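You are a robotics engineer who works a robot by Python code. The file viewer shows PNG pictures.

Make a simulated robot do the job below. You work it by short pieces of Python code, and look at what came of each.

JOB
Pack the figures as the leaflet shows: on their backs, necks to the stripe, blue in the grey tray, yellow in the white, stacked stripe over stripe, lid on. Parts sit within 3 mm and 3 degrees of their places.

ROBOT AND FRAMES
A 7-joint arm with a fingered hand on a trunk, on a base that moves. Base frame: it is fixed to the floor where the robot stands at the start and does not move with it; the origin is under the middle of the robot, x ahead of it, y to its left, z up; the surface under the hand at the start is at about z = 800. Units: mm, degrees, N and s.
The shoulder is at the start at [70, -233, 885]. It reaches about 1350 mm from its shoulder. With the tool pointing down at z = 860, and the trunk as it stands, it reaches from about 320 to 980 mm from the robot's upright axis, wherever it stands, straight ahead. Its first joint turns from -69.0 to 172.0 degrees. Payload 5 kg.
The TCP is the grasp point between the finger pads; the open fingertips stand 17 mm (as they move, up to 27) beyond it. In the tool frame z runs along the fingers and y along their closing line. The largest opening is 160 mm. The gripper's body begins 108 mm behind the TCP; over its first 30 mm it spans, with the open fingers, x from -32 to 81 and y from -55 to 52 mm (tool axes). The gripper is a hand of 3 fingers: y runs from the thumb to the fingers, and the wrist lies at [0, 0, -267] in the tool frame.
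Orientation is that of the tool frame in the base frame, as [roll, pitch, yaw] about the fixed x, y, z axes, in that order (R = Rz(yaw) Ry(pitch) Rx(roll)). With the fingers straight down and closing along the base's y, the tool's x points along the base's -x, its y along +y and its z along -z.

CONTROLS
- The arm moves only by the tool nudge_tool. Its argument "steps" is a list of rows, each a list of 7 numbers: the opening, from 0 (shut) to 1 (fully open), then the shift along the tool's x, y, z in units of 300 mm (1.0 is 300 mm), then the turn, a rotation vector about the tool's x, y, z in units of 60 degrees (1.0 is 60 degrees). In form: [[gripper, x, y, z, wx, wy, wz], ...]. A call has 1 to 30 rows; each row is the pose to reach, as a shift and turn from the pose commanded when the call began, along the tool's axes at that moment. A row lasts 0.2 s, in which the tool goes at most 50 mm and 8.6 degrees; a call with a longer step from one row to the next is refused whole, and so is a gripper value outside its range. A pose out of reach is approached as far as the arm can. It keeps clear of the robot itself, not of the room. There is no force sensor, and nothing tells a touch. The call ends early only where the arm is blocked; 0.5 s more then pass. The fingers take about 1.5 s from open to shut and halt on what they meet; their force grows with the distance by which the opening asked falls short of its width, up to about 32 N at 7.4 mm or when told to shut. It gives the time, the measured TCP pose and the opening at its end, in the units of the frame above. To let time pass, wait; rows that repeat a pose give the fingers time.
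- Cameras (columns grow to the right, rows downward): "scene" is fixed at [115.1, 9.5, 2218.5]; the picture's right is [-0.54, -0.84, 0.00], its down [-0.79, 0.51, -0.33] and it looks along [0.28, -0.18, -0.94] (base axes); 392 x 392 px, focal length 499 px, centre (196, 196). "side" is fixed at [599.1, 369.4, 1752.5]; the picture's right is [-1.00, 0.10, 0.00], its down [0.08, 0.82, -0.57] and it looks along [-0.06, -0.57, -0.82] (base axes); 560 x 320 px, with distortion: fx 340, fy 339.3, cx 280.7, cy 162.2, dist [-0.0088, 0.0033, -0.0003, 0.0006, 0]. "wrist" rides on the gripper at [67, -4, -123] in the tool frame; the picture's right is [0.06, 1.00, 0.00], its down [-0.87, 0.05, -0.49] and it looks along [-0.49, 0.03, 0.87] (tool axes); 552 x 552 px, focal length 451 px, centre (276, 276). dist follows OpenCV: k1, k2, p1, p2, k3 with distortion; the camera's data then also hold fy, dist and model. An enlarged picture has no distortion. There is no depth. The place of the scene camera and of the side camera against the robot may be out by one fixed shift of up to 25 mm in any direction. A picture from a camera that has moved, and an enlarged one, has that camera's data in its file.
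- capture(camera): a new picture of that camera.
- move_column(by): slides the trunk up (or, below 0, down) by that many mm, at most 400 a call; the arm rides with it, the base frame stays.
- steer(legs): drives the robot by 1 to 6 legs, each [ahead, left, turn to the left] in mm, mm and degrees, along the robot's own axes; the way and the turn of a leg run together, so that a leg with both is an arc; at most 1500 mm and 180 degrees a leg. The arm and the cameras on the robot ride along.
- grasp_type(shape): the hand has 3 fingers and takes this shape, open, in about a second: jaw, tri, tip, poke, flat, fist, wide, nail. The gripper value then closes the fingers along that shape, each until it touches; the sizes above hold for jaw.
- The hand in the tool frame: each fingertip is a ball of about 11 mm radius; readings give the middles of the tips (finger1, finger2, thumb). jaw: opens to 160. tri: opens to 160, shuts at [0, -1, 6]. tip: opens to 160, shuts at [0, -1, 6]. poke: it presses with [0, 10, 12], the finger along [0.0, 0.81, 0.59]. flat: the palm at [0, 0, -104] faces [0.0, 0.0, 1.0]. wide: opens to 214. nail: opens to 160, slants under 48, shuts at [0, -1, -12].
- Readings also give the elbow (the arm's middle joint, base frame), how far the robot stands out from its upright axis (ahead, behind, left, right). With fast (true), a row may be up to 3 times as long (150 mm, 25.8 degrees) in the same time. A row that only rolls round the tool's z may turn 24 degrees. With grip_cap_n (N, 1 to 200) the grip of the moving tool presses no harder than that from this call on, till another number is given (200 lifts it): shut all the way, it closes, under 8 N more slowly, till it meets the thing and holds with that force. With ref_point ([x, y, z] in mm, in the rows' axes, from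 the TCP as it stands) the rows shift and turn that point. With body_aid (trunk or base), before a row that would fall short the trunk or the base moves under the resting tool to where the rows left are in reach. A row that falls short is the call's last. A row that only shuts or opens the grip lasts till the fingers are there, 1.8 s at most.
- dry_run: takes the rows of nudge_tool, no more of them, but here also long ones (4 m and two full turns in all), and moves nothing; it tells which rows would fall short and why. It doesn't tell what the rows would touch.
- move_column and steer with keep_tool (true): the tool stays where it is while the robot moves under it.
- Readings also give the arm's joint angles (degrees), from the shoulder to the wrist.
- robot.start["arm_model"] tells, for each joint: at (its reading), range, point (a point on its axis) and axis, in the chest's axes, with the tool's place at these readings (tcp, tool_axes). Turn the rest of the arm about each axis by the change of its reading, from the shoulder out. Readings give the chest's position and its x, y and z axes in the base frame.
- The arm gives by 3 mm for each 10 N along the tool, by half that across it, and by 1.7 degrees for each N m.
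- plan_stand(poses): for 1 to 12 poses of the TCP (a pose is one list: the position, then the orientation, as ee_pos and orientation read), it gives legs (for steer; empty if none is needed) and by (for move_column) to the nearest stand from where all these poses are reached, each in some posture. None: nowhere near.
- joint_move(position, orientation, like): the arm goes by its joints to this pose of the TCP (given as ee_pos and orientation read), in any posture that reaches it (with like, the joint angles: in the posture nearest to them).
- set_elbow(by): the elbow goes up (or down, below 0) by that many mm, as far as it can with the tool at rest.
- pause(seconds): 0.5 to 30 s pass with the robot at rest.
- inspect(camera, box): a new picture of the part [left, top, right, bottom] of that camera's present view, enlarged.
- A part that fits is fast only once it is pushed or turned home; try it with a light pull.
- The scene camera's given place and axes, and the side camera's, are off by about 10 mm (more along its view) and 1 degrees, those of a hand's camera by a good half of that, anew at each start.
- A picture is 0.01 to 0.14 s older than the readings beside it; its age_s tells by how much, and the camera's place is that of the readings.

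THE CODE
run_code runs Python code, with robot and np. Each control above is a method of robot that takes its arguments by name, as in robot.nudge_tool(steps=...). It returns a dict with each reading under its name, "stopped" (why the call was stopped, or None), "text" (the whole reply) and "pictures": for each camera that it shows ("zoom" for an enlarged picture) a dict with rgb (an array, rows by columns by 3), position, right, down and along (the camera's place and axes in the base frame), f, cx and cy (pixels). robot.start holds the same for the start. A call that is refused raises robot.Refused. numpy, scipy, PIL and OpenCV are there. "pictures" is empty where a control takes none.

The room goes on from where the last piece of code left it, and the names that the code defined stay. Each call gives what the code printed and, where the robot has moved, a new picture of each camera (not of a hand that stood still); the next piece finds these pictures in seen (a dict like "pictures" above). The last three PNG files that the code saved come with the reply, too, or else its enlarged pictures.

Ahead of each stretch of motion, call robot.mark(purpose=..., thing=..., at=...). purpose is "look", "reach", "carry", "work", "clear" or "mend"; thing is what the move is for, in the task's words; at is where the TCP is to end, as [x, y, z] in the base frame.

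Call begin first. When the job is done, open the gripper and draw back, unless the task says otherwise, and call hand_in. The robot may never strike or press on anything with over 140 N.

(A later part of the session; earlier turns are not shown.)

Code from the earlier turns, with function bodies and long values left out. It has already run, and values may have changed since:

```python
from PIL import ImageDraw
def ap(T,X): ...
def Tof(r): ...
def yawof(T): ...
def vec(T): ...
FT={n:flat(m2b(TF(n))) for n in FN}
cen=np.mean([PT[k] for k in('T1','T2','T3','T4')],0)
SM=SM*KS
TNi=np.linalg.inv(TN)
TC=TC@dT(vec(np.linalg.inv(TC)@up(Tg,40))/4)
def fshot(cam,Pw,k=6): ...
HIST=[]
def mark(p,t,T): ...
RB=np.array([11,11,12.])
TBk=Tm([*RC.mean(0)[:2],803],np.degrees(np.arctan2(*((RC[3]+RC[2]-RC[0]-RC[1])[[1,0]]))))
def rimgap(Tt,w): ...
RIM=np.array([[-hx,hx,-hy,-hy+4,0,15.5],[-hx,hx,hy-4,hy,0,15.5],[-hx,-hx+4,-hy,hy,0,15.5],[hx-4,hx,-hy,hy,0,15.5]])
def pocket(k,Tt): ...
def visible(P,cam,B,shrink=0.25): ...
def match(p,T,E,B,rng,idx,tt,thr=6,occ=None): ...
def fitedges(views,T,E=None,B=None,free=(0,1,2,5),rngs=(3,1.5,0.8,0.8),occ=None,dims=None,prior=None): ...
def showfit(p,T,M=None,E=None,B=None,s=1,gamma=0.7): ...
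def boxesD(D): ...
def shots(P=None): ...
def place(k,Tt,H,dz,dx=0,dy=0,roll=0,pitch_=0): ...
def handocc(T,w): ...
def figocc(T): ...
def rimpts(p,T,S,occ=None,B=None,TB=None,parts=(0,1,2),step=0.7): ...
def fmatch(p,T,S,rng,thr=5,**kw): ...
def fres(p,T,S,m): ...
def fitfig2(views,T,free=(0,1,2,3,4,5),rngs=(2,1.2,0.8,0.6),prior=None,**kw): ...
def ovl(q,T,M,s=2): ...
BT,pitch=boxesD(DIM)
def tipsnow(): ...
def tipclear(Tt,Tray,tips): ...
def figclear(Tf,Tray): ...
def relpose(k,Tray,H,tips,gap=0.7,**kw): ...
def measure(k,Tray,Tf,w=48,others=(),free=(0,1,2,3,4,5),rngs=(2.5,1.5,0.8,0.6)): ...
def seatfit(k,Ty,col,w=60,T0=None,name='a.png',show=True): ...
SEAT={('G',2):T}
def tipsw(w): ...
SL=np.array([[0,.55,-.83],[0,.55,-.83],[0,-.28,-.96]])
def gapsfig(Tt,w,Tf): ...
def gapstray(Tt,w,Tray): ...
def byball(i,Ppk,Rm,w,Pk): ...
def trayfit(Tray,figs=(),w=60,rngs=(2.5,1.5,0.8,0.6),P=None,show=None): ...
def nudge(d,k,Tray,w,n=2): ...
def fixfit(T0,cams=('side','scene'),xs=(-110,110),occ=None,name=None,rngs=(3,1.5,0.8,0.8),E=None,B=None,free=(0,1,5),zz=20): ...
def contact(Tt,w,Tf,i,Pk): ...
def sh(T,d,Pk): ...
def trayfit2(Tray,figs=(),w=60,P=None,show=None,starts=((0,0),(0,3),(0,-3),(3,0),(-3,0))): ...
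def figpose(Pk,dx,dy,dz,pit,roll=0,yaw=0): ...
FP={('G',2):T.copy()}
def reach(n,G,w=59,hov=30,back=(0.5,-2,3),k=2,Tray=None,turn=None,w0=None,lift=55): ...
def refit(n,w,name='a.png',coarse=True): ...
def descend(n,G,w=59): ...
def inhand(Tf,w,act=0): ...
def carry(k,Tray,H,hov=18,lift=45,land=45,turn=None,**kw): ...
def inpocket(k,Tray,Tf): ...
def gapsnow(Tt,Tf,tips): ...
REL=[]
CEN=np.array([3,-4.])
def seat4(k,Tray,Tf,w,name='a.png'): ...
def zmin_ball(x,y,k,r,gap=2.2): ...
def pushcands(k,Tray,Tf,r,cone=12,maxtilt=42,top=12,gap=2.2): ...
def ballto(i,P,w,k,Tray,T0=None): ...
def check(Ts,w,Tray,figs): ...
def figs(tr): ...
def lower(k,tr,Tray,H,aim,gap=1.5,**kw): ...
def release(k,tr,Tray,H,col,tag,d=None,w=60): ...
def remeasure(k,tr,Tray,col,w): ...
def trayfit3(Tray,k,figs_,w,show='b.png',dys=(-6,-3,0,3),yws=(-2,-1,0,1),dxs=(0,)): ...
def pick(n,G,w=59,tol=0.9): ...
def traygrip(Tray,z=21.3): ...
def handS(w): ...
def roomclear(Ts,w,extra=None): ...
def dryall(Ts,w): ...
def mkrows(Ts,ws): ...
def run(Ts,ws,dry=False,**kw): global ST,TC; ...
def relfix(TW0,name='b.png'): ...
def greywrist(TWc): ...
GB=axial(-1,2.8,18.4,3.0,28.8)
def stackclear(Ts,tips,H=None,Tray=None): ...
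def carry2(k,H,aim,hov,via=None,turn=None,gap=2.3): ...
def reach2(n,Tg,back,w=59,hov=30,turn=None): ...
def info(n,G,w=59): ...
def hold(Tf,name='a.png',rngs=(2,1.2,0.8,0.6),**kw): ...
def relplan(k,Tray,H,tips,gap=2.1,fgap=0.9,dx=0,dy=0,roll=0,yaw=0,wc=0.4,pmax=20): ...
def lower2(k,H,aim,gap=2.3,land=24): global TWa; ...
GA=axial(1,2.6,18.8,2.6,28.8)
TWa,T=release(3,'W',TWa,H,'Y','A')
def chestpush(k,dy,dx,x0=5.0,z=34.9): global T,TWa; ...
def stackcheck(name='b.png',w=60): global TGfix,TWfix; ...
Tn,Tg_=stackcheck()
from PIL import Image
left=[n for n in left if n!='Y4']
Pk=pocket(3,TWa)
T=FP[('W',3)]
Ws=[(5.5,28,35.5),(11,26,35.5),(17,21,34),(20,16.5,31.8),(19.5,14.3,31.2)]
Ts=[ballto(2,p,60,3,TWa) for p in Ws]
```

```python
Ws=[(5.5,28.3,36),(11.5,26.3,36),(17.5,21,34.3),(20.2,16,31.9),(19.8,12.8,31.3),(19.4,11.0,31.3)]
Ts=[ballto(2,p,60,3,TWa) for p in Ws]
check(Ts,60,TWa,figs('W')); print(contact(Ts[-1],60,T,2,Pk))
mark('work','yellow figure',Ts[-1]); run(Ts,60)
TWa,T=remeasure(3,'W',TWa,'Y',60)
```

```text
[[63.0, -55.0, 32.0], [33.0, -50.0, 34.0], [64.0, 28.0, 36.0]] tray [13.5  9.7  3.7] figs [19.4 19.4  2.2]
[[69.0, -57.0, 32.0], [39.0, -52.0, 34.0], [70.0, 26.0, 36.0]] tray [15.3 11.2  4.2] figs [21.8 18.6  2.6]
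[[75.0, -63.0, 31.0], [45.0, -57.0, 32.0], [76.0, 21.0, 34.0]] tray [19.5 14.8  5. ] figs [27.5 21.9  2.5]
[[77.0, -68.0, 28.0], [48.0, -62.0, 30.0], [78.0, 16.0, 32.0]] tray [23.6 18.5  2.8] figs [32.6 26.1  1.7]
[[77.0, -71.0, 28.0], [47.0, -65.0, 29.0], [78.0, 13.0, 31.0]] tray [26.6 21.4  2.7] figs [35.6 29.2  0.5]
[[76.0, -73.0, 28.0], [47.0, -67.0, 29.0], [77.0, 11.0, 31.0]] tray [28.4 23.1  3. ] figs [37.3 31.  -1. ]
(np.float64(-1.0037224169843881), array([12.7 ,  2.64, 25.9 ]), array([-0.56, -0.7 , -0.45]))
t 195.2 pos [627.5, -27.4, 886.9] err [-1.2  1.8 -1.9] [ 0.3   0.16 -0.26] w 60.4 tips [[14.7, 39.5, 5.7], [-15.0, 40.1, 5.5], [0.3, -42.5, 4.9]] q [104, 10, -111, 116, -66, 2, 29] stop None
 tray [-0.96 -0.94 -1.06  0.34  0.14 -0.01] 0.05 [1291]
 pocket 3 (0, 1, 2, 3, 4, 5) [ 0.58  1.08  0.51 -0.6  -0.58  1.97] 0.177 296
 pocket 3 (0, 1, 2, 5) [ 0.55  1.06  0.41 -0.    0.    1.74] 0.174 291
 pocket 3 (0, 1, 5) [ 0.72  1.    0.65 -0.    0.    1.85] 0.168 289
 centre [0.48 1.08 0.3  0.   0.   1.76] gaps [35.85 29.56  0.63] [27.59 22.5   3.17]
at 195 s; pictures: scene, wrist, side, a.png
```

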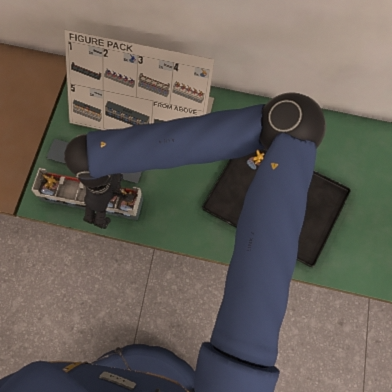

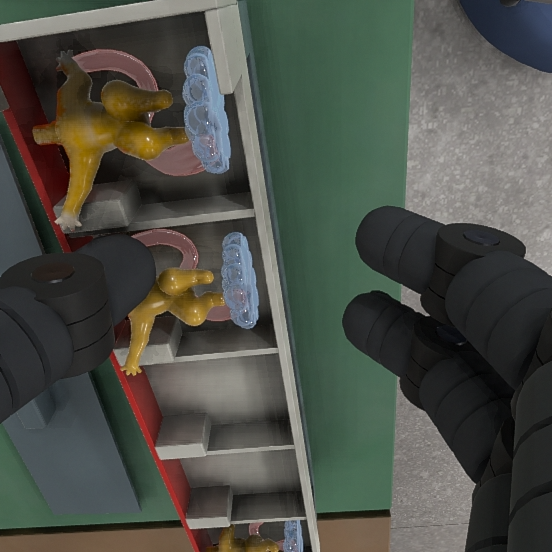

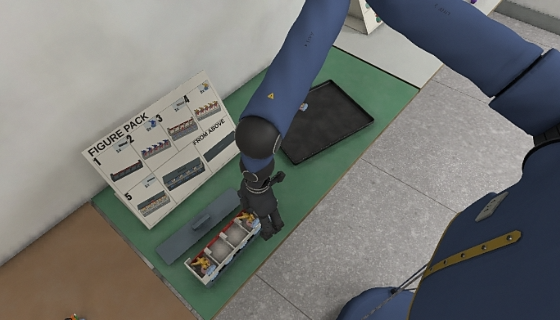

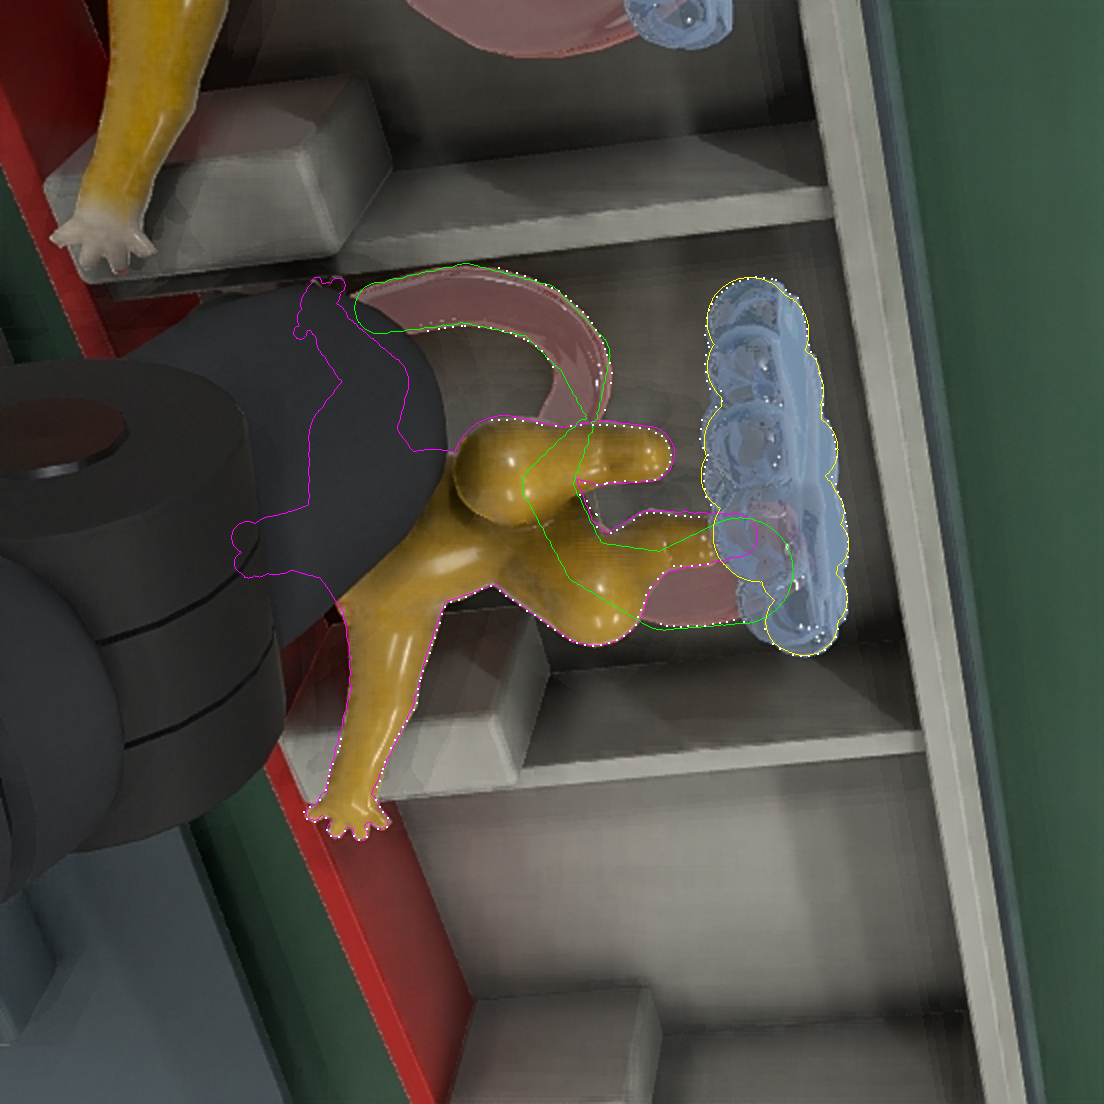

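```python
for t,r in HIST[-22:]:
    print(r['t'],r['width'],r['fingertips'],(Tof(r)[:3,3]-t[:3,3]).round(1))
Tn,Tg_=stackcheck()
```

```text
155.0 48.9 [[14.5, 32.9, 5.3], [-14.8, 34.7, 5.2], [0.0, -35.1, 4.4]] [-1.9  3.7 -2.8]
156.5 48.9 [[14.5, 32.9, 5.3], [-14.8, 34.7, 5.2], [0.0, -35.1, 4.4]] [-2.7  2.7 -2.1]
156.9 48.9 [[14.5, 32.9, 5.3], [-14.8, 34.7, 5.2], [0.0, -35.1, 4.4]] [-3.3  3.1 -3.2]
158.1 60.2 [[15.0, 39.9, 6.3], [-14.8, 39.5, 6.6], [-0.2, -42.5, 5.7]] [-3.3  2.9 -3.1]
159.6 59.8 [[15.0, 39.9, 6.3], [-14.8, 39.5, 6.6], [-0.2, -42.5, 5.7]] [-0.2  0.6 -2.9]
165.6 59.1 [[15.0, 39.9, 6.3], [-14.8, 39.5, 6.6], [0.0, -40.4, 5.0]] [ 0.8  0.4 -0.5]
166.7 59.1 [[15.0, 39.9, 6.3], [-14.8, 39.5, 6.6], [0.0, -40.4, 5.0]] [-0.   1.8  1.1]
168.0 46.3 [[14.8, 37.1, 6.2], [-15.0, 31.7, 6.2], [-0.6, -34.0, 5.3]] [0.2 1.9 1.5]
172.9 45.5 [[15.2, 36.5, 6.9], [-15.1, 31.4, 7.3], [-0.6, -34.0, 5.3]] [-1.5  3.  -1.7]
174.5 45.5 [[15.2, 36.5, 6.9], [-15.1, 31.4, 7.3], [-0.6, -34.0, 5.3]] [-0.8  2.7 -2.5]
175.1 45.5 [[15.2, 36.5, 6.9], [-15.1, 31.4, 7.3], [-0.6, -34.0, 5.3]] [-0.8  3.2 -1.9]
176.5 59.8 [[15.2, 41.6, 5.9], [-14.6, 40.1, 6.1], [0.2, -41.8, 5.0]] [-0.8  3.2 -1.9]
178.5 59.9 [[15.2, 41.6, 5.9], [-14.6, 40.1, 6.1], [0.2, -41.8, 5.0]] [-1.1  1.7 -2.7]
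179.4 59.9 [[15.2, 41.6, 5.9], [-14.6, 40.1, 6.1], [0.2, -41.8, 5.0]] [-0.9  0.9 -1.8]
183.6 59.8 [[15.4, 40.1, 6.6], [-14.6, 40.1, 6.1], [0.2, -41.8, 5.0]] [ 0.2  1.6 -1.2]
184.8 59.8 [[15.4, 40.1, 6.6], [-14.6, 40.1, 6.1], [0.2, -41.8, 5.0]] [-1.3  2.2 -1.8]
186.1 46.5 [[14.7, 36.3, 5.8], [-15.5, 33.1, 6.3], [0.4, -35.0, 4.2]] [-1.4  2.3 -1.6]
190.1 47.0 [[15.4, 35.1, 5.9], [-14.7, 32.1, 6.0], [0.4, -35.0, 4.2]] [-2.5  1.8 -2.7]
191.2 47.0 [[15.4, 35.1, 5.9], [-14.7, 32.1, 6.0], [0.4, -35.0, 4.2]] [-1.   3.5 -1.7]
192.5 59.2 [[14.7, 39.5, 5.7], [-15.0, 40.1, 5.5], [-0.1, -41.7, 5.0]] [-1.1  3.4 -1.7]
193.7 59.8 [[14.7, 39.5, 5.7], [-15.0, 40.1, 5.5], [-0.1, -41.7, 5.0]] [-1.2  2.2 -2.3]
195.2 60.4 [[14.7, 39.5, 5.7], [-15.0, 40.1, 5.5], [0.3, -42.5, 4.9]] [-1.2  1.8 -1.9]
 fixed [ 0.02 -0.1   0.07  0.04 -0.03 -0.04] 0.09 [577, 211, 520, 268]
 fixed [-0.05 -0.07 -0.  ] 0.12 [329, 78, 237, 245]
 white on old grey [-0.23 -0.97 46.15  0.42 -0.    0.03] grey moved [-0.05 -0.07  0.    0.    0.   -0.  ] white on grey [-0.18 -0.91 46.15  0.42 -0.    0.03]
at 195 s; pictures: b.png
```

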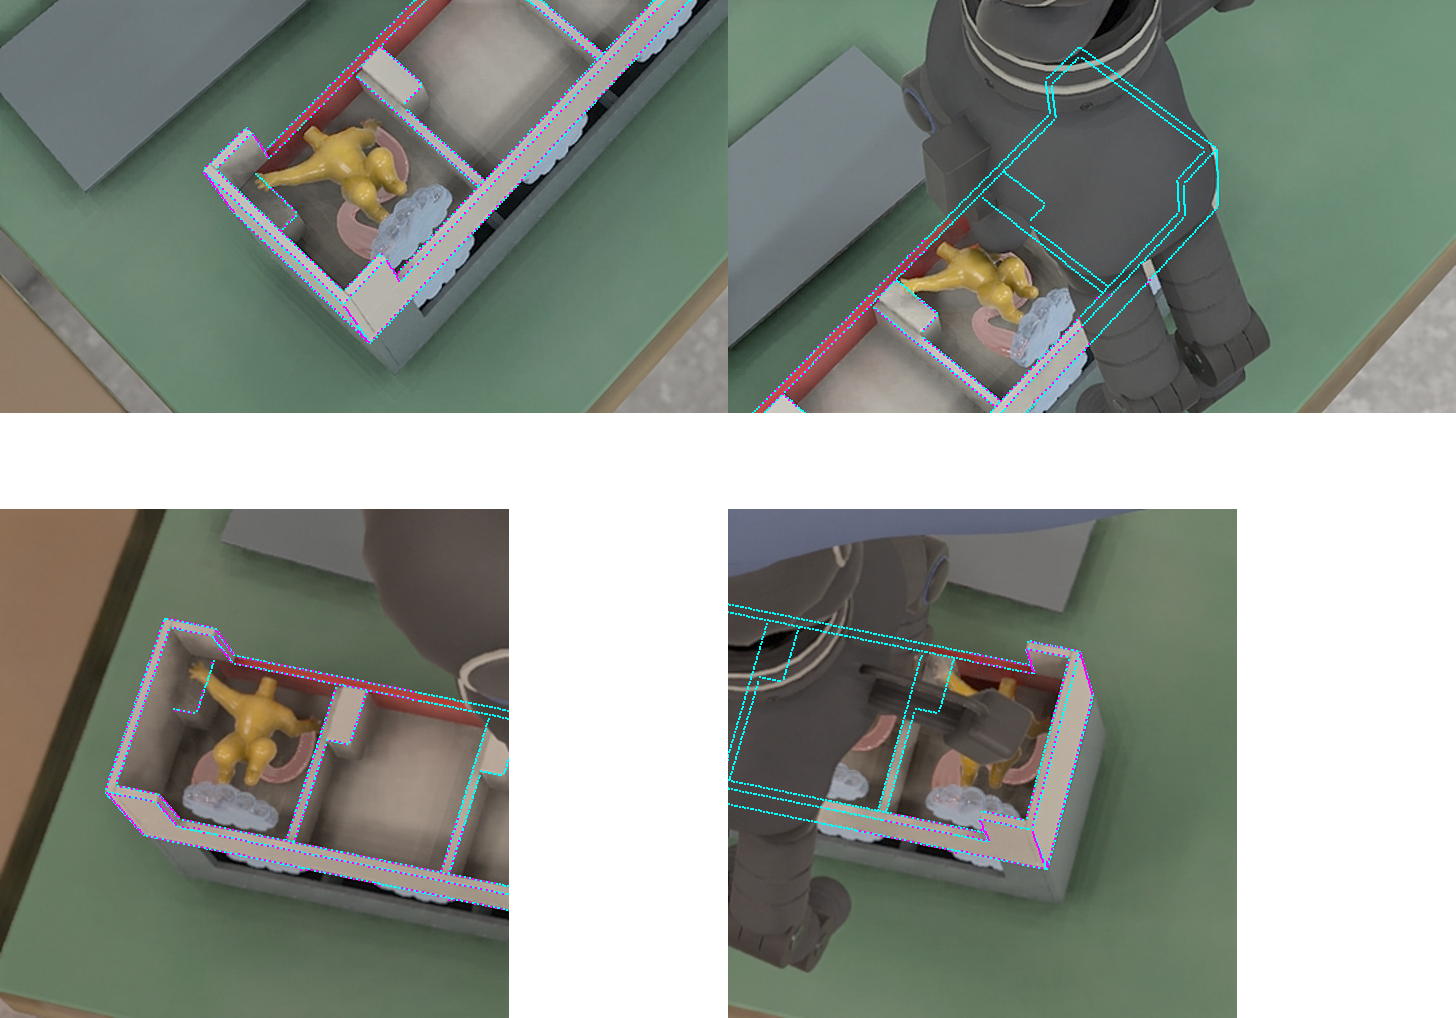

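```python
Pk=pocket(3,TWa); t=sh(TC,(-0.45,-1.75,0),TWa); print(contact(TC,60,T,2,Pk),contact(t,60,T,2,Pk),gapstray(t,60,TWa))
run([t],60)
TWa,T=remeasure(3,'W',TWa,'Y',60)
```

```text
(np.float64(0.6320727837162678), array([13.88,  3.43, 27.29]), array([-0.53, -0.73, -0.43])) (np.float64(-0.8494966849909034), array([13.17,  2.19, 26.8 ]), array([-0.55, -0.68, -0.47])) [29.3  24.16  3.48]
t 195.7 pos [627.0, -24.7, 887.3] err [-0.8  3.  -1.5] [ 0.4   0.26 -0.26] w 59.9 tips [[14.7, 39.5, 5.7], [-15.0, 40.1, 5.5], [0.3, -42.8, 5.5]] q [104, 10, -111, 116, -66, 2, 29] stop None
 tray [-0.07  0.29  0.03  0.03  0.05  0.01] 0.04 [1299]
 pocket 3 (0, 1, 2, 3, 4, 5) [ 0.83  1.02  0.81 -0.48 -0.75  1.97] 0.165 288
 pocket 3 (0, 1, 2, 5) [ 0.69  1.01  0.61  0.   -0.    1.71] 0.177 284
 pocket 3 (0, 1, 5) [ 0.72  1.01  0.65  0.   -0.    1.74] 0.154 286
 centre [ 0.64  1.02  0.52  0.   -0.    1.69] gaps [37.71 31.54 -1.16] [29.6  24.45  3.46]
at 196 s; pictures: scene, wrist, side, a.png
```

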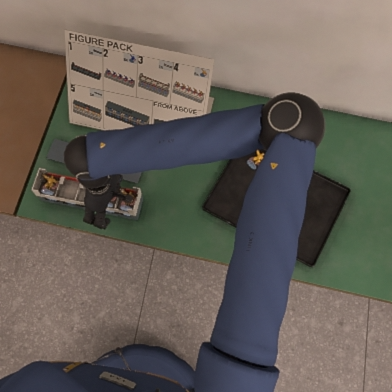

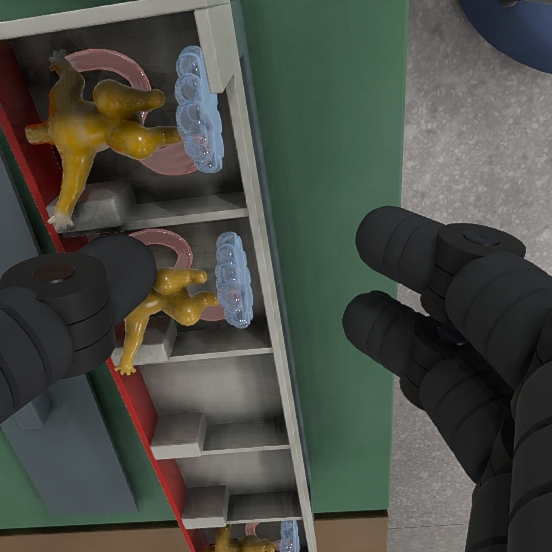

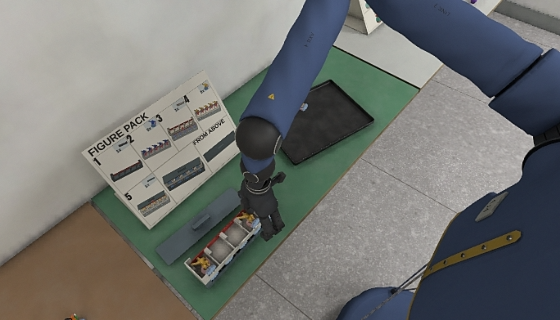

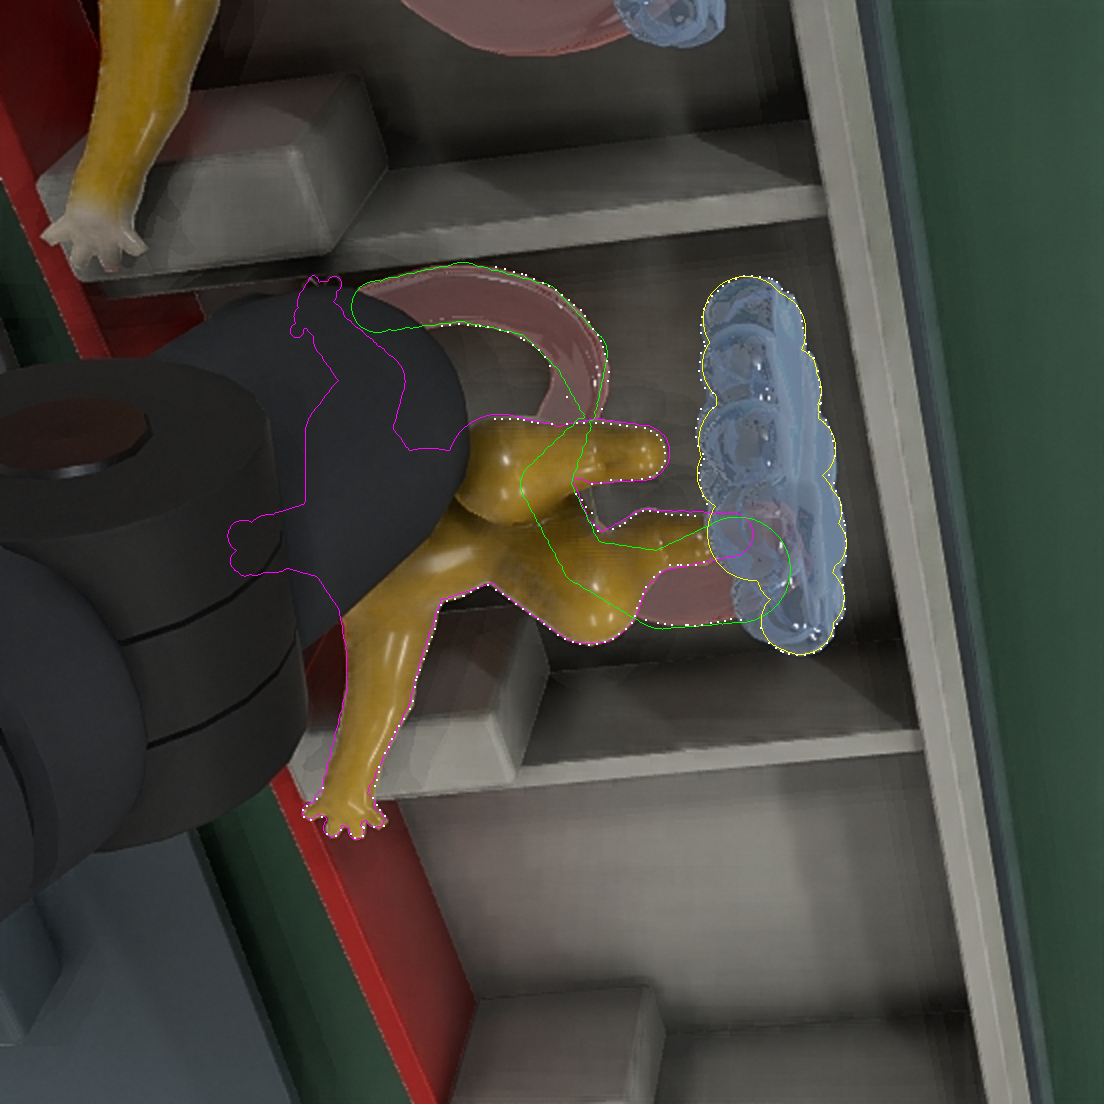

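```python
t=sh(TC,(-0.55,-1.55,0),TWa); print(contact(t,60,T,2,pocket(3,TWa)),gapstray(t,60,TWa))
run([t],60)
TWa,T=remeasure(3,'W',TWa,'Y',60)
Tn,Tg_=stackcheck(name=None)
```

```text
(np.float64(-2.4964652938927863), array([12.45,  0.9 , 26.33]), array([-0.57, -0.64, -0.51])) [31.11 25.93  3.85]
t 196.2 pos [625.9, -23.4, 886.9] err [-1.2  2.8 -1.9] [ 0.2   0.06 -0.26] w 59.2 tips [[14.7, 39.5, 5.7], [-15.0, 40.1, 5.5], [0.3, -42.8, 5.5]] q [104, 10, -110, 116, -66, 2, 29] stop None
 tray [ 0.26  0.62  1.12  0.26 -0.08 -0.01] 0.05 [1263]
 pocket 3 (0, 1, 2, 3, 4, 5) [-1.19 -1.51  0.8  -0.44 -1.13 -0.92] 0.16 291
 pocket 3 (0, 1, 2, 5) [-1.36 -1.55  0.57  0.    0.   -1.16] 0.161 287
 pocket 3 (0, 1, 5) [-1.32 -1.57  0.65  0.    0.   -1.15] 0.169 286
 centre [-1.38 -1.55  0.54  0.    0.   -1.19] gaps [37.09 31.3  -0.38] [31.4  26.16  3.17]
 fixed [ 0.02 -0.05  0.08  0.04 -0.03 -0.03] 0.09 [578, 210, 502, 267]
 fixed [-0.1  -0.01  0.  ] 0.12 [326, 68, 238, 241]
 white on old grey [-0.23 -0.93 46.15  0.43 -0.    0.04] grey moved [-0.1  -0.01  0.    0.    0.    0.  ] white on grey [-0.13 -0.92 46.15  0.43 -0.    0.03]
at 196 s; pictures: scene, wrist, side, a.png
```

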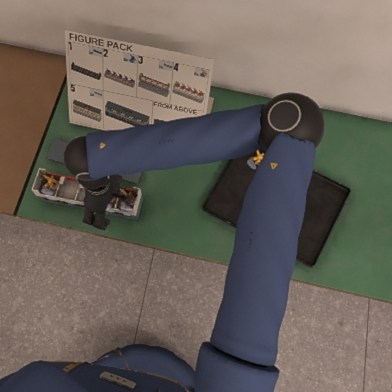

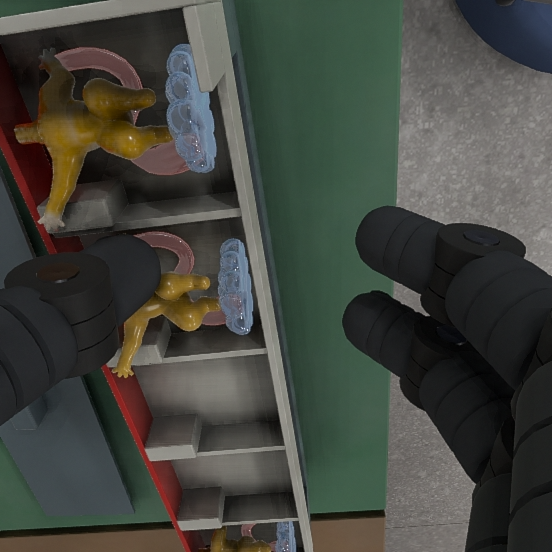

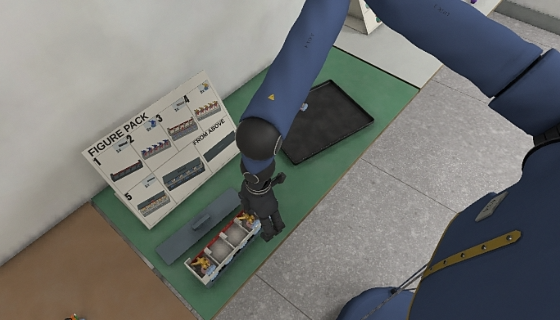

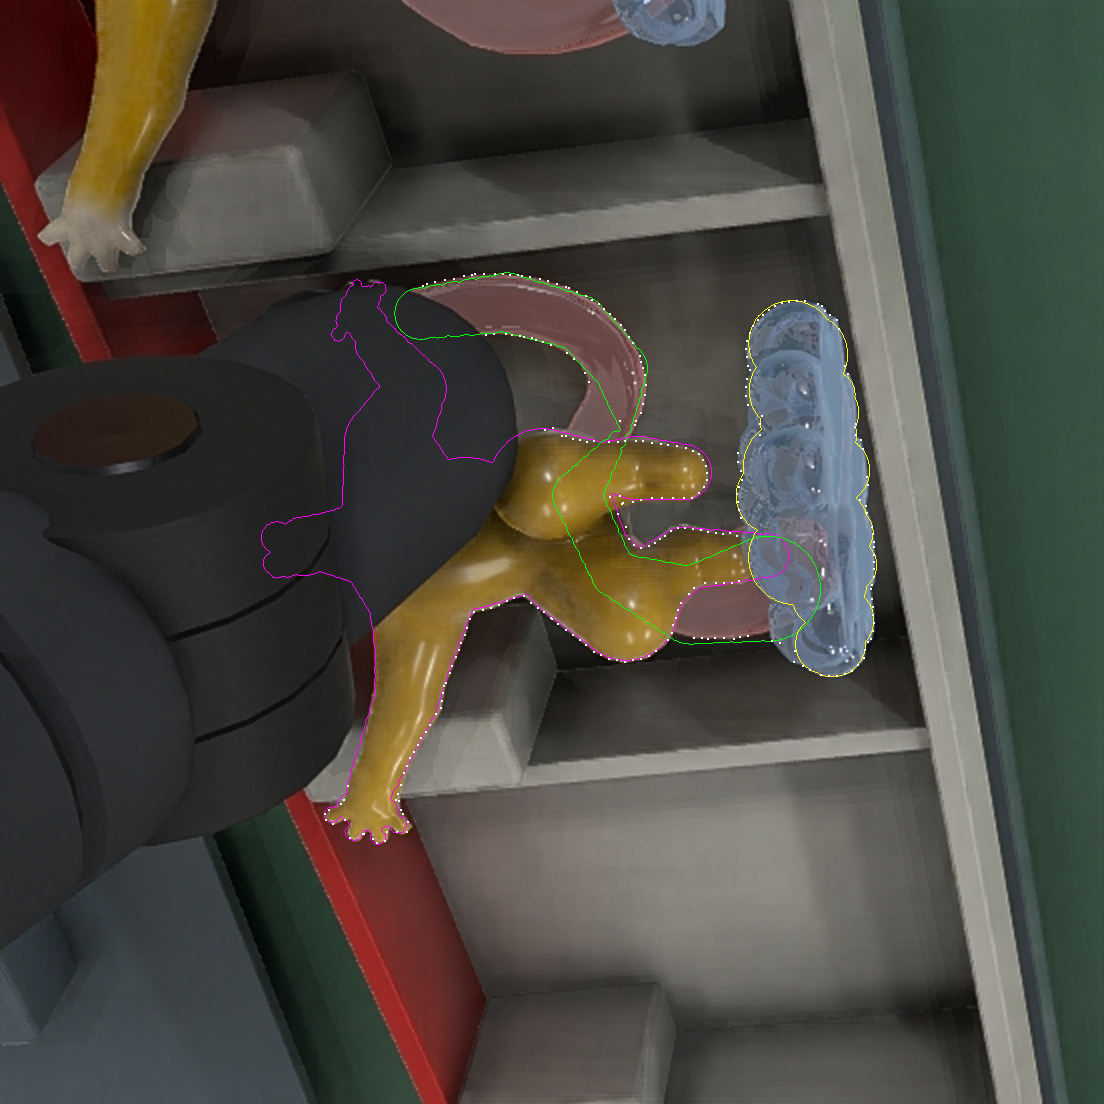

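```python
oc=pushcands(3,TWa,T,r=11,gap=2.4,top=16,maxtilt=35)
print(ap(np.linalg.inv(pocket(3,TWa))@TC,tipsw(60)).round(1))
print(REL); print(SEAT)
```

```text
error now [-1.38 -1.55 -1.19]
0.52 ball [-16.  -34.   34.5] u [1.66 1.39] left [-0.18  0.08  0.05] n [ 0.6   0.69 -0.4 ] da 4 p [ -9.3 -26.4  30.1]
0.56 ball [-16.  -34.   35.9] u [1.67 1.4 ] left [-0.17  0.09  0.03] n [ 0.58  0.66 -0.48] da 4 p [ -9.6 -26.8  30.6]
0.6 ball [-15.  -34.   35.9] u [1.64 1.28] left [-0.24 -0.01  0.17] n [ 0.53  0.68 -0.5 ] da 0 p [ -9.2 -26.5  30.4]
0.67 ball [-14.  -36.   34.3] u [1.63 1.34] left [-0.25  0.04  0.13] n [ 0.44  0.81 -0.38] da -8 p [ -9.2 -27.   30.2]
0.68 ball [-16.  -35.   34.5] u [1.63 1.13] left [-0.3  -0.13  0.29] n [ 0.57  0.73 -0.38] da 0 p [ -9.7 -27.   30.3]
0.75 ball [-17.  -34.   34.5] u [1.64 1.59] left [-0.09  0.22 -0.25] n [ 0.65  0.66 -0.38] da 8 p [ -9.9 -26.8  30.3]
0.77 ball [-16.  -33.   35.9] u [1.64 1.56] left [-0.11  0.2  -0.18] n [ 0.61  0.61 -0.51] da 8 p [ -9.3 -26.3  30.3]
0.78 ball [-13.  -37.   34.2] u [1.59 1.58] left [-0.2   0.23 -0.13] n [ 0.36  0.86 -0.35] da -12 p [ -9.1 -27.5  30.3]
0.78 ball [-13.  -36.   34.3] u [1.61 1.34] left [-0.26  0.03  0.15] n [ 0.38  0.84 -0.39] da -12 p [ -8.8 -26.8  30.1]
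0.82 ball [ -9.  -38.   33.9] u [1.33 1.62] left [-0.53  0.22  0.04] n [ 0.32  0.94 -0.15] da -8 p [ -5.5 -27.7  32.2]
0.88 ball [-13.  -36.   35.7] u [1.61 1.29] left [-0.29 -0.    0.19] n [ 0.36  0.8  -0.47] da -12 p [ -9.  -27.2  30.5]
0.89 ball [-15.  -35.   34.5] u [1.51 1.73] left [-0.12  0.31 -0.52] n [ 0.52  0.76 -0.39] da 0 p [ -9.2 -26.7  30.1]
0.92 ball [-14.  -35.   35.9] u [1.54 1.69] left [-0.13  0.29 -0.4 ] n [ 0.44  0.75 -0.49] da -4 p [ -9.1 -26.8  30.4]
0.93 ball [ -8.  -38.   33.9] u [1.29 1.73] left [-0.5   0.31 -0.11] n [ 0.24  0.96 -0.15] da -12 p [ -5.3 -27.5  32.2]
0.95 ball [-15.  -35.   35.9] u [1.51 1.73] left [-0.12  0.31 -0.52] n [ 0.5   0.72 -0.48] da 0 p [ -9.5 -27.1  30.6]
0.98 ball [-10.  -37.   35.6] u [1.19 1.88] left [-0.47  0.42 -0.46] n [ 0.41  0.86 -0.29] da 0 p [ -5.5 -27.5  32.3]
[[ 18.1 -75.6  28.6]
 [-11.3 -69.9  30. ]
 [ 19.1   8.1  31.2]]
[('A', array([ 0.47, -0.12,  5.88,  9.52, -0.25, -1.47]), array([ 1.56,  1.76,  0.65, -0.  ,  0.  , -4.1 ]), array([ 2.95,  1.53,  0.65, -0.  ,  0.  , -4.1 ])), ('A', array([-0.97, -1.39,  5.2 ,  8.15, -0.28,  1.49]), array([-2.52, -2.82, -0.03, -0.  , -0.  , -0.24]), array([-2.44, -2.83, -0.03, -0.  , -0.  , -0.24])), ('A4', array([-1.64,  0.88,  7.53,  6.54,  0.53,  3.66]), array([-5.21,  0.31, -0.23, -0.  ,  0.  , -0.22]), array([-5.13,  0.3 , -0.23, -0.  ,  0.  , -0.22])), ('B', array([1.39, 0.18, 5.56, 8.95, 0.24, 0.17]), array([ 4.65,  3.94,  0.14, -0.  , -0.  ,  0.72]), array([ 4.41,  3.97,  0.14, -0.  , -0.  ,  0.72])), ('B', array([-0.45, -1.07,  6.47,  9.79, -1.21, -1.2 ]), array([ 1.36,  3.64,  0.13, -0.  ,  0.  ,  1.62]), array([ 0.8 ,  3.7 ,  0.13, -0.  ,  0.  ,  1.62])), ('A4', array([-1.57, -0.28,  6.12,  7.78, -0.03,  3.46]), array([-5.59,  0.73, -0.46, -0.  , -0.  , -0.72]),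 array([-5.34,  0.69, -0.46, -0.  , -0.  , -0.72])), ('A', array([-1.52, -0.62,  6.39,  8.07, -0.17,  1.17]), array([ 0.86,  1.93, -0.62, -0.  ,  0.  ,  2.23]), array([ 0.1 ,  2.01, -0.62, -0.  ,  0.  ,  2.23]))]
{('G', 2): array([ 1.32,  0.78,  0.65, -0.  , -0.  , -0.95]), ('G', 3): array([ 0.77, -0.14,  0.65, -0.  , -0.  , -0.79]), ('G', 1): array([-0.06,  0.63, -0.5 ,  0.  , -0.  , -1.14]), ('G', 4): array([ 0.29, -0.04, -0.16,  0.  , -0.  ,  0.79]), ('G', 0): array([-0.21,  0.25, -0.27, -0.  , -0.  , -0.08]), ('W', 0): array([ 0.4 ,  1.43, -0.31,  0.  , -0.  , -0.21]), ('W', 4): array([-0.2 ,  0.24,  0.76, -0.  , -0.  , -1.11]), ('W', 3): array([-1.38, -1.55,  0.54,  0.  ,  0.  , -1.19])}
at 196 s; pictures: none, as the robot has not moved
```

```python
Pk=pocket(3,TWa)
Ws=[(-10.3,-67,33.5),(-12,-58,35),(-15,-47,35),(-17,-39.5,34.8),(-16.3,-36.6,34.6),(-15,-35,34.6)]
Ts=[ballto(1,p,60,3,TWa) for p in Ws]
check(Ts,60,TWa,figs('W')); print(contact(Ts[-2],60,T,1,Pk),contact(Ts[-1],60,T,1,Pk),contact(Ts[-1],60,T,0,Pk))
```

```text
[[77.0, -73.0, 32.0], [48.0, -67.0, 33.0], [78.0, 11.0, 35.0]] tray [29.4 24.5  5. ] figs [34.8 28.6  3.3]
[[75.0, -64.0, 34.0], [46.0, -58.0, 35.0], [77.0, 20.0, 36.0]] tray [21.5 17.   7.2] figs [25.9 20.1  4.8]
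[[72.0, -53.0, 34.0], [43.0, -47.0, 35.0], [74.0, 31.0, 36.0]] tray [11.8  8.5  3.7] figs [14.8 10.3  7.9]
[[70.0, -45.0, 33.0], [41.0, -40.0, 35.0], [72.0, 39.0, 36.0]] tray [6.1 4.3 4.2] figs [ 7.3  4.4 10.3]
[[71.0, -42.0, 33.0], [42.0, -37.0, 35.0], [72.0, 41.0, 36.0]] tray [4.2 3.3 5. ] figs [ 4.7  1.7 12.4]
[[72.0, -41.0, 33.0], [43.0, -35.0, 35.0], [74.0, 43.0, 36.0]] tray [3.4 3.1 5.8] figs [ 3.7 -0.2 14.1]
(np.float64(1.707187362260596), array([-10.34, -28.2 ,  30.73]), array([ 0.54,  0.76, -0.35])) (np.float64(-0.1979494913543931), array([ -9.26, -26.72,  30.18]), array([ 0.52,  0.75, -0.4 ])) (np.float64(3.676070586766887), array([ 10.98, -31.13,  29.  ]), array([-0.31,  0.87, -0.38]))
at 196 s; pictures: none, as the robot has not moved
```

```python
mark('work','yellow figure',Ts[-1]); run(Ts,60)
TWa,T=remeasure(3,'W',TWa,'Y',60); Pk=pocket(3,TWa)
print(contact(TC,60,T,1,Pk),ap(np.linalg.inv(Pk)@TC,tipsw(60)).round(1))
```

```text
t 197.8 pos [652.6, -47.4, 890.6] err [-1.5  1.3 -2.8] [ 0.1   0.06 -0.26] w 59.7 tips [[14.7, 39.5, 5.7], [-15.0, 40.1, 5.5], [0.3, -42.8, 5.5]] q [104, 11, -111, 112, -66, 4, 25] stop None
 tray [ 0.24 -0.06  0.84  0.13 -0.   -0.  ] 0.08 [1198]
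 pocket 3 (0, 1, 2, 3, 4, 5) [-1.3  -0.82 -0.23 -0.5  -1.04 -1.31] 0.196 431
 pocket 3 (0, 1, 2, 5) [-1.42 -0.82 -0.46  0.   -0.   -1.6 ] 0.21 423
 pocket 3 (0, 1, 5) [-0.75 -0.97  0.65  0.   -0.   -1.42] 0.217 420
 centre [-1.37 -0.79 -0.39  0.   -0.   -1.56] gaps [ 4.22  0.46 13.45] [2.64 2.37 5.05]
(np.float64(0.45762721068539314), array([ -9.68, -26.43,  29.49]), array([ 0.51,  0.77, -0.4 ])) [[ 14.2 -40.6  32.5]
 [-15.2 -34.9  33.8]
 [ 15.2  43.2  34.9]]
at 198 s; pictures: scene, wrist, side, a.png
```

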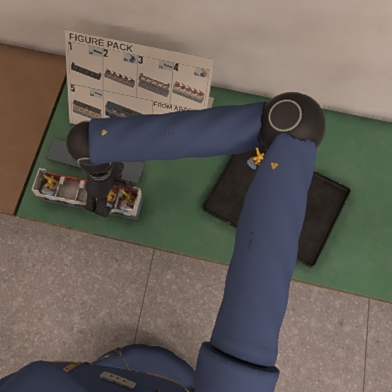

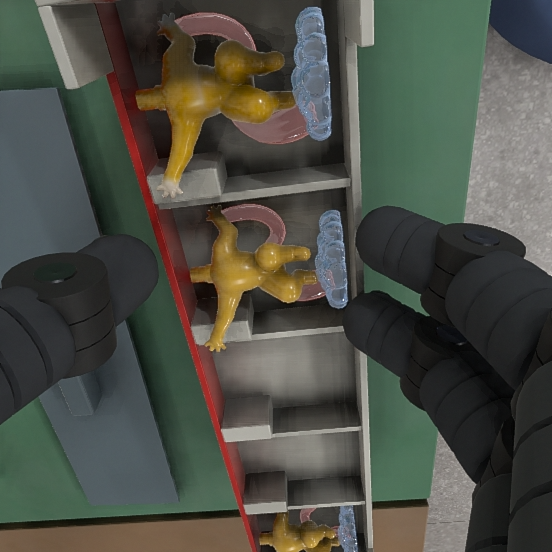

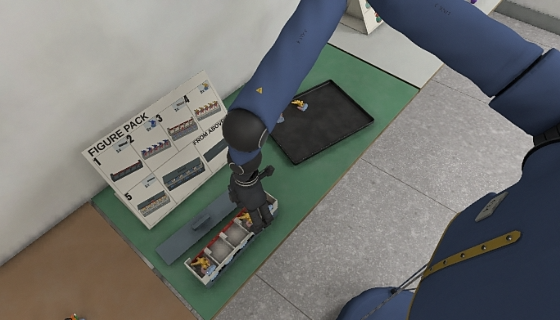

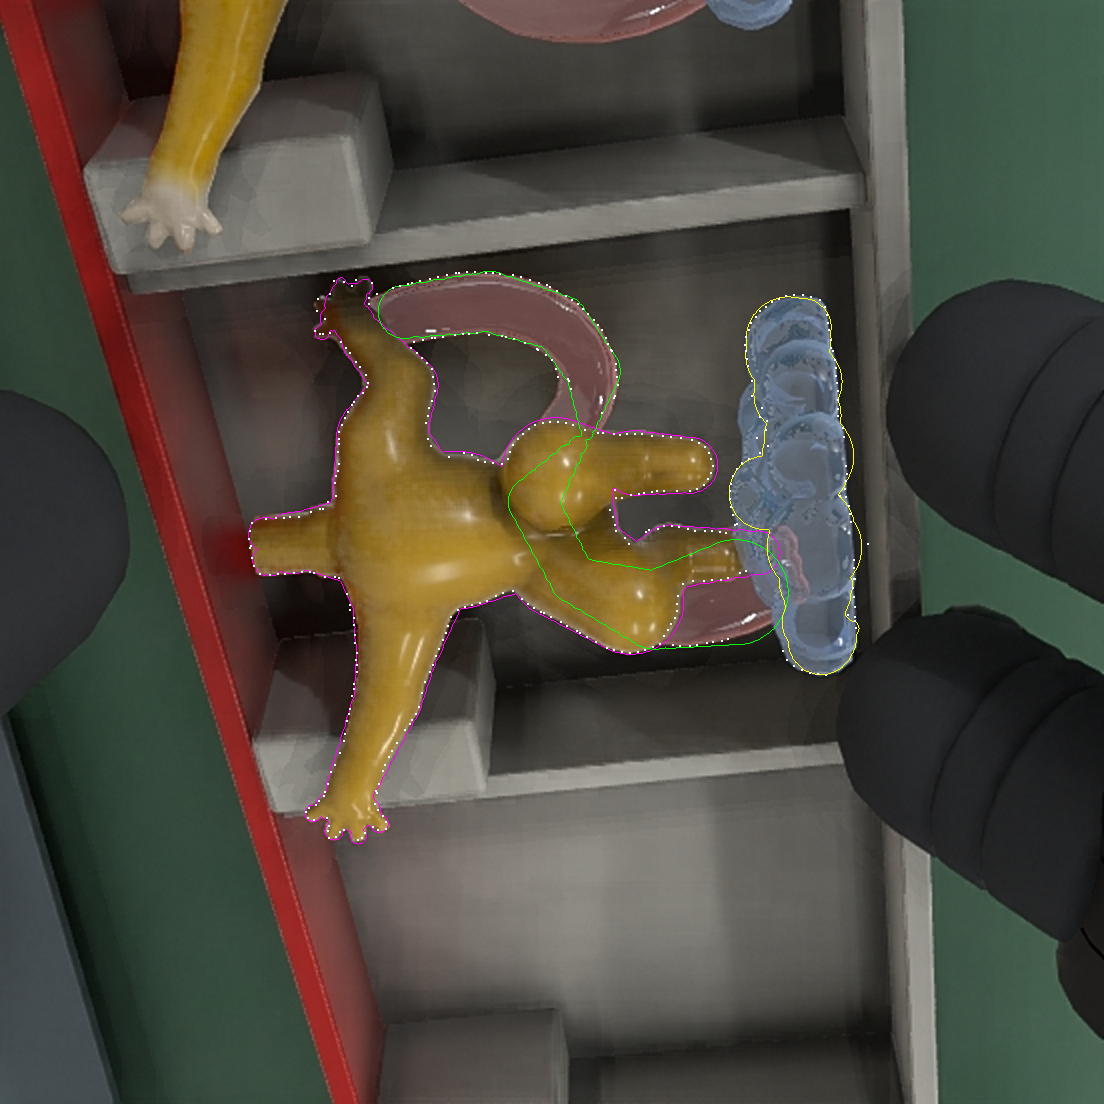

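```python
Ts=[sh(TC,(0.95,0.85,0.3),TWa),sh(TC,(1.85,1.6,0.5),TWa)]
run(Ts,60)
TWa,T=remeasure(3,'W',TWa,'Y',60); Pk=pocket(3,TWa)
print(contact(TC,60,T,1,Pk),ap(np.linalg.inv(Pk)@TC,tipsw(60)).round(1))
```

```text
t 198.4 pos [652.6, -49.1, 892.3] err [-1.2  2.  -1.6] [ 0.1   0.06 -0.26] w 59.7 tips [[14.7, 39.5, 5.7], [-15.0, 40.1, 5.5], [0.3, -42.8, 5.5]] q [104, 11, -111, 112, -66, 4, 25] stop None
 tray [-0.38  0.15 -0.39 -0.04 -0.02 -0.01] 0.07 [1198]
 pocket 3 (0, 1, 2, 3, 4, 5) [-0.36  1.03 -0.59 -1.22 -0.77 -0.36] 0.199 409
 pocket 3 (0, 1, 2, 5) [-0.72  1.06 -1.16 -0.   -0.   -1.11] 0.199 411
 pocket 3 (0, 1, 5) [ 0.4   0.84  0.65 -0.    0.   -0.83] 0.219 404
 centre [-0.65  1.06 -1.07 -0.   -0.   -1.06] gaps [ 5.66  0.78 14.92] [2.79 3.19 6.59]
(np.float64(0.7762863842754726), array([ -8.58, -24.93,  29.27]), array([ 0.4 ,  0.77, -0.49])) [[ 16.4 -39.1  33.3]
 [-13.  -33.4  34.7]
 [ 17.4  44.6  35.8]]
at 198 s; pictures: scene, wrist, side, a.png
```

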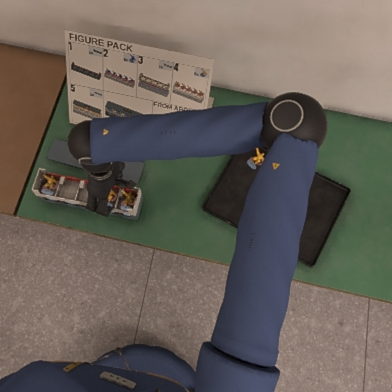

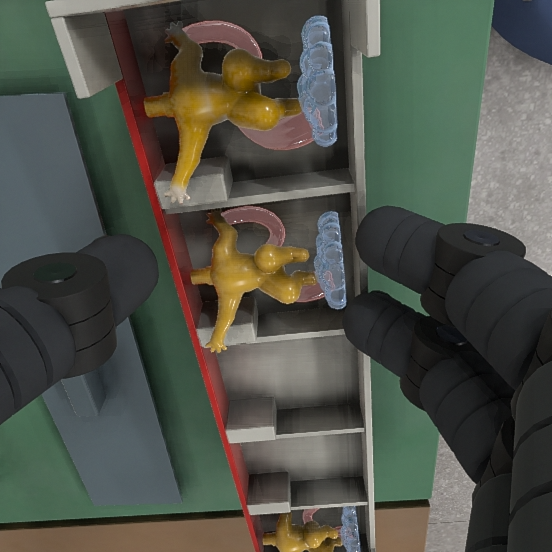

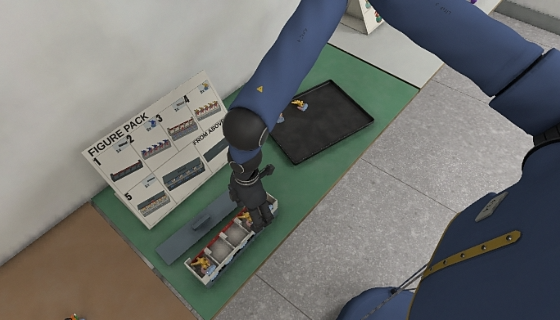

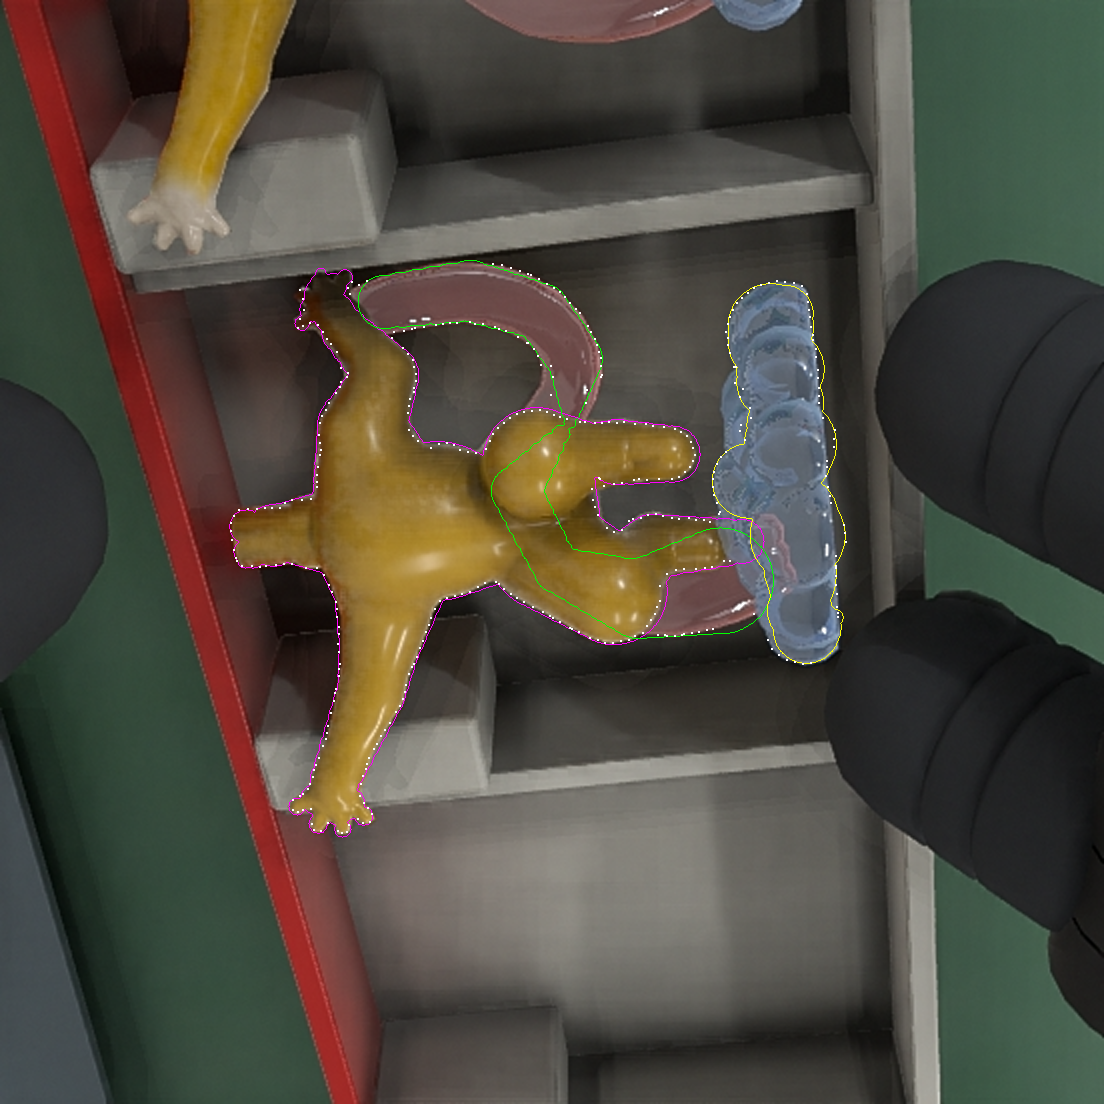

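```python
import matplotlib
print(RIM)
from PIL import ImageDraw
def plotblack(names,balls=(),name='a.png',cen=None,S=6,half=85):
    Ti=np.linalg.inv(TBk); c=ap(Ti@FT[names[0]],[0,0,0])[:2] if cen is None else np.array(cen)
    im=Image.new('RGB',(2*half*S,2*half*S),'white'); d=ImageDraw.Draw(im)
    f=lambda p:((p[0]-c[0]+half)*S,(half-(p[1]-c[1]))*S)
    for b in RIM: 
        a=f((b[0],b[3])); e=f((b[1],b[2])); d.rectangle([a,e],fill=(90,90,90))
    for n in names:
        P=ap(Ti@FT[n],SM[:,:3])
        for j in np.argsort(P[:,2]):
            x,y=f(P[j]); r=SM[j,3]*S; g=int(np.clip((P[j,2]+SM[j,3])*6,0,255)); d.ellipse([x-r,y-r,x+r,y+r],fill=(g,g//1,40))
    for P,r,col in balls:
        x,y=f(ap(Ti,P)); d.ellipse([x-r*S,y-r*S,x+r*S,y+r*S],outline=col,width=2)
    im.save(name)
for n in left:
    F=np.linalg.inv(TBk)@FT[n]@TNi; print(n,vec(F), FT[n][:3,3].round(1))
    for G in (GA,GB):
        Tg=FT[n]@TNi@G['T']; print(yawof(Tg).round(1),ap(np.linalg.inv(TBk)@Tg,tipsw(59)).round(1).tolist(),rimgap(Tg,59).reshape(-1,3).min(0).round(1))
bl=[(p,r,c) for n in left for G,c in ((GA,'red'),(GB,'blue')) for p,r in zip(ap(FT[n]@TNi@G['T'],tipsw(59)),RB)]
cen=np.mean([ap(np.linalg.inv(TBk)@FT[n],[0,0,0])[:2] for n in left],0)
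plotblack(left,bl,cen=cen,half=110,S=5)
```

```text
Traceback (most recent call last):
  File "code181", line 1, in <module>
    import matplotlib
ModuleNotFoundError: No module named 'matplotlib'
at 198 s; pictures: none, as the robot has not moved
```

```python
print(RIM)
from PIL import ImageDraw
def plotblack(names,balls=(),name='a.png',cen=None,S=6,half=85,FTs=None):
    FTs=FT if FTs is None else FTs
    Ti=np.linalg.inv(TBk); c=ap(Ti@FTs[names[0]],[0,0,0])[:2] if cen is None else np.array(cen)
    im=Image.new('RGB',(2*half*S,2*half*S),'white'); d=ImageDraw.Draw(im)
    f=lambda p:((p[0]-c[0]+half)*S,(half-(p[1]-c[1]))*S)
    for b in RIM: 
        a=f((b[0],b[3])); e=f((b[1],b[2])); d.rectangle([a,e],fill=(90,90,90))
    for n in names:
        P=ap(Ti@FTs[n],SM[:,:3])
        for j in np.argsort(P[:,2]):
            x,y=f(P[j]); r=SM[j,3]*S; g=int(np.clip((P[j,2]+SM[j,3])*6,0,255)); d.ellipse([x-r,y-r,x+r,y+r],fill=(g,g//1,40))
    for P,r,col in balls:
        x,y=f(ap(Ti,P)); d.ellipse([x-r*S,y-r*S,x+r*S,y+r*S],outline=col,width=2)
    im.save(name)
for n in left:
    F=np.linalg.inv(TBk)@FT[n]@TNi; print(n,vec(F), FT[n][:3,3].round(1))
    for G in (GA,GB):
        Tg=FT[n]@TNi@G['T']; print(yawof(Tg).round(1),ap(np.linalg.inv(TBk)@Tg,tipsw(59)).round(1).tolist(),rimgap(Tg,59).reshape(-1,3).min(0).round(1))
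bl=[(p,r,c) for n in left for G,c in ((GA,'red'),(GB,'blue')) for p,r in zip(ap(FT[n]@TNi@G['T'],tipsw(59)),RB)]
cen=np.mean([ap(np.linalg.inv(TBk)@FT[n],[0,0,0])[:2] for n in left],0)
plotblack(left,bl,cen=cen,half=110,S=5)
q=fshot('scene',FT['Y1'][:3,3]*.5+FT['Y2'][:3,3]*.5,k=5); Image.fromarray(q['rgb']).resize((900,900),Image.LANCZOS).save('b.png')
```

```text
[[-180.52  180.52 -134.56 -130.56    0.     15.5 ]
 [-180.52  180.52  130.56  134.56    0.     15.5 ]
 [-180.52 -176.52 -134.56  134.56    0.     15.5 ]
 [ 176.52  180.52 -134.56  134.56    0.     15.5 ]]
Y1 [-109.74   83.73   -1.08    0.      0.    -17.19] [ 536.  -479.9  808.9]
-1.0 [[-119.7, 44.7, 28.2], [-146.1, 59.0, 28.2], [-94.4, 122.7, 17.3]] [47.1 21.9 -4.3]
21.8 [[-88.4, 41.2, 28.2], [-118.2, 44.2, 28.2], [-95.2, 122.9, 16.9]] [78.  48.7 -4.7]
Y2 [-9.52 82.81 -1.    0.    0.   15.31] [ 447.6 -524.4  809. ]
31.5 [[3.1, 44.5, 28.2], [-26.9, 42.4, 28.2], [-17.5, 123.9, 17.4]] [76.2 78.3 -5.5]
54.3 [[31.3, 58.4, 28.2], [4.6, 44.9, 28.2], [-18.4, 123.7, 17.0]] [62.4 75.7 -5.3]
at 198 s; pictures: a.png, b.png
```

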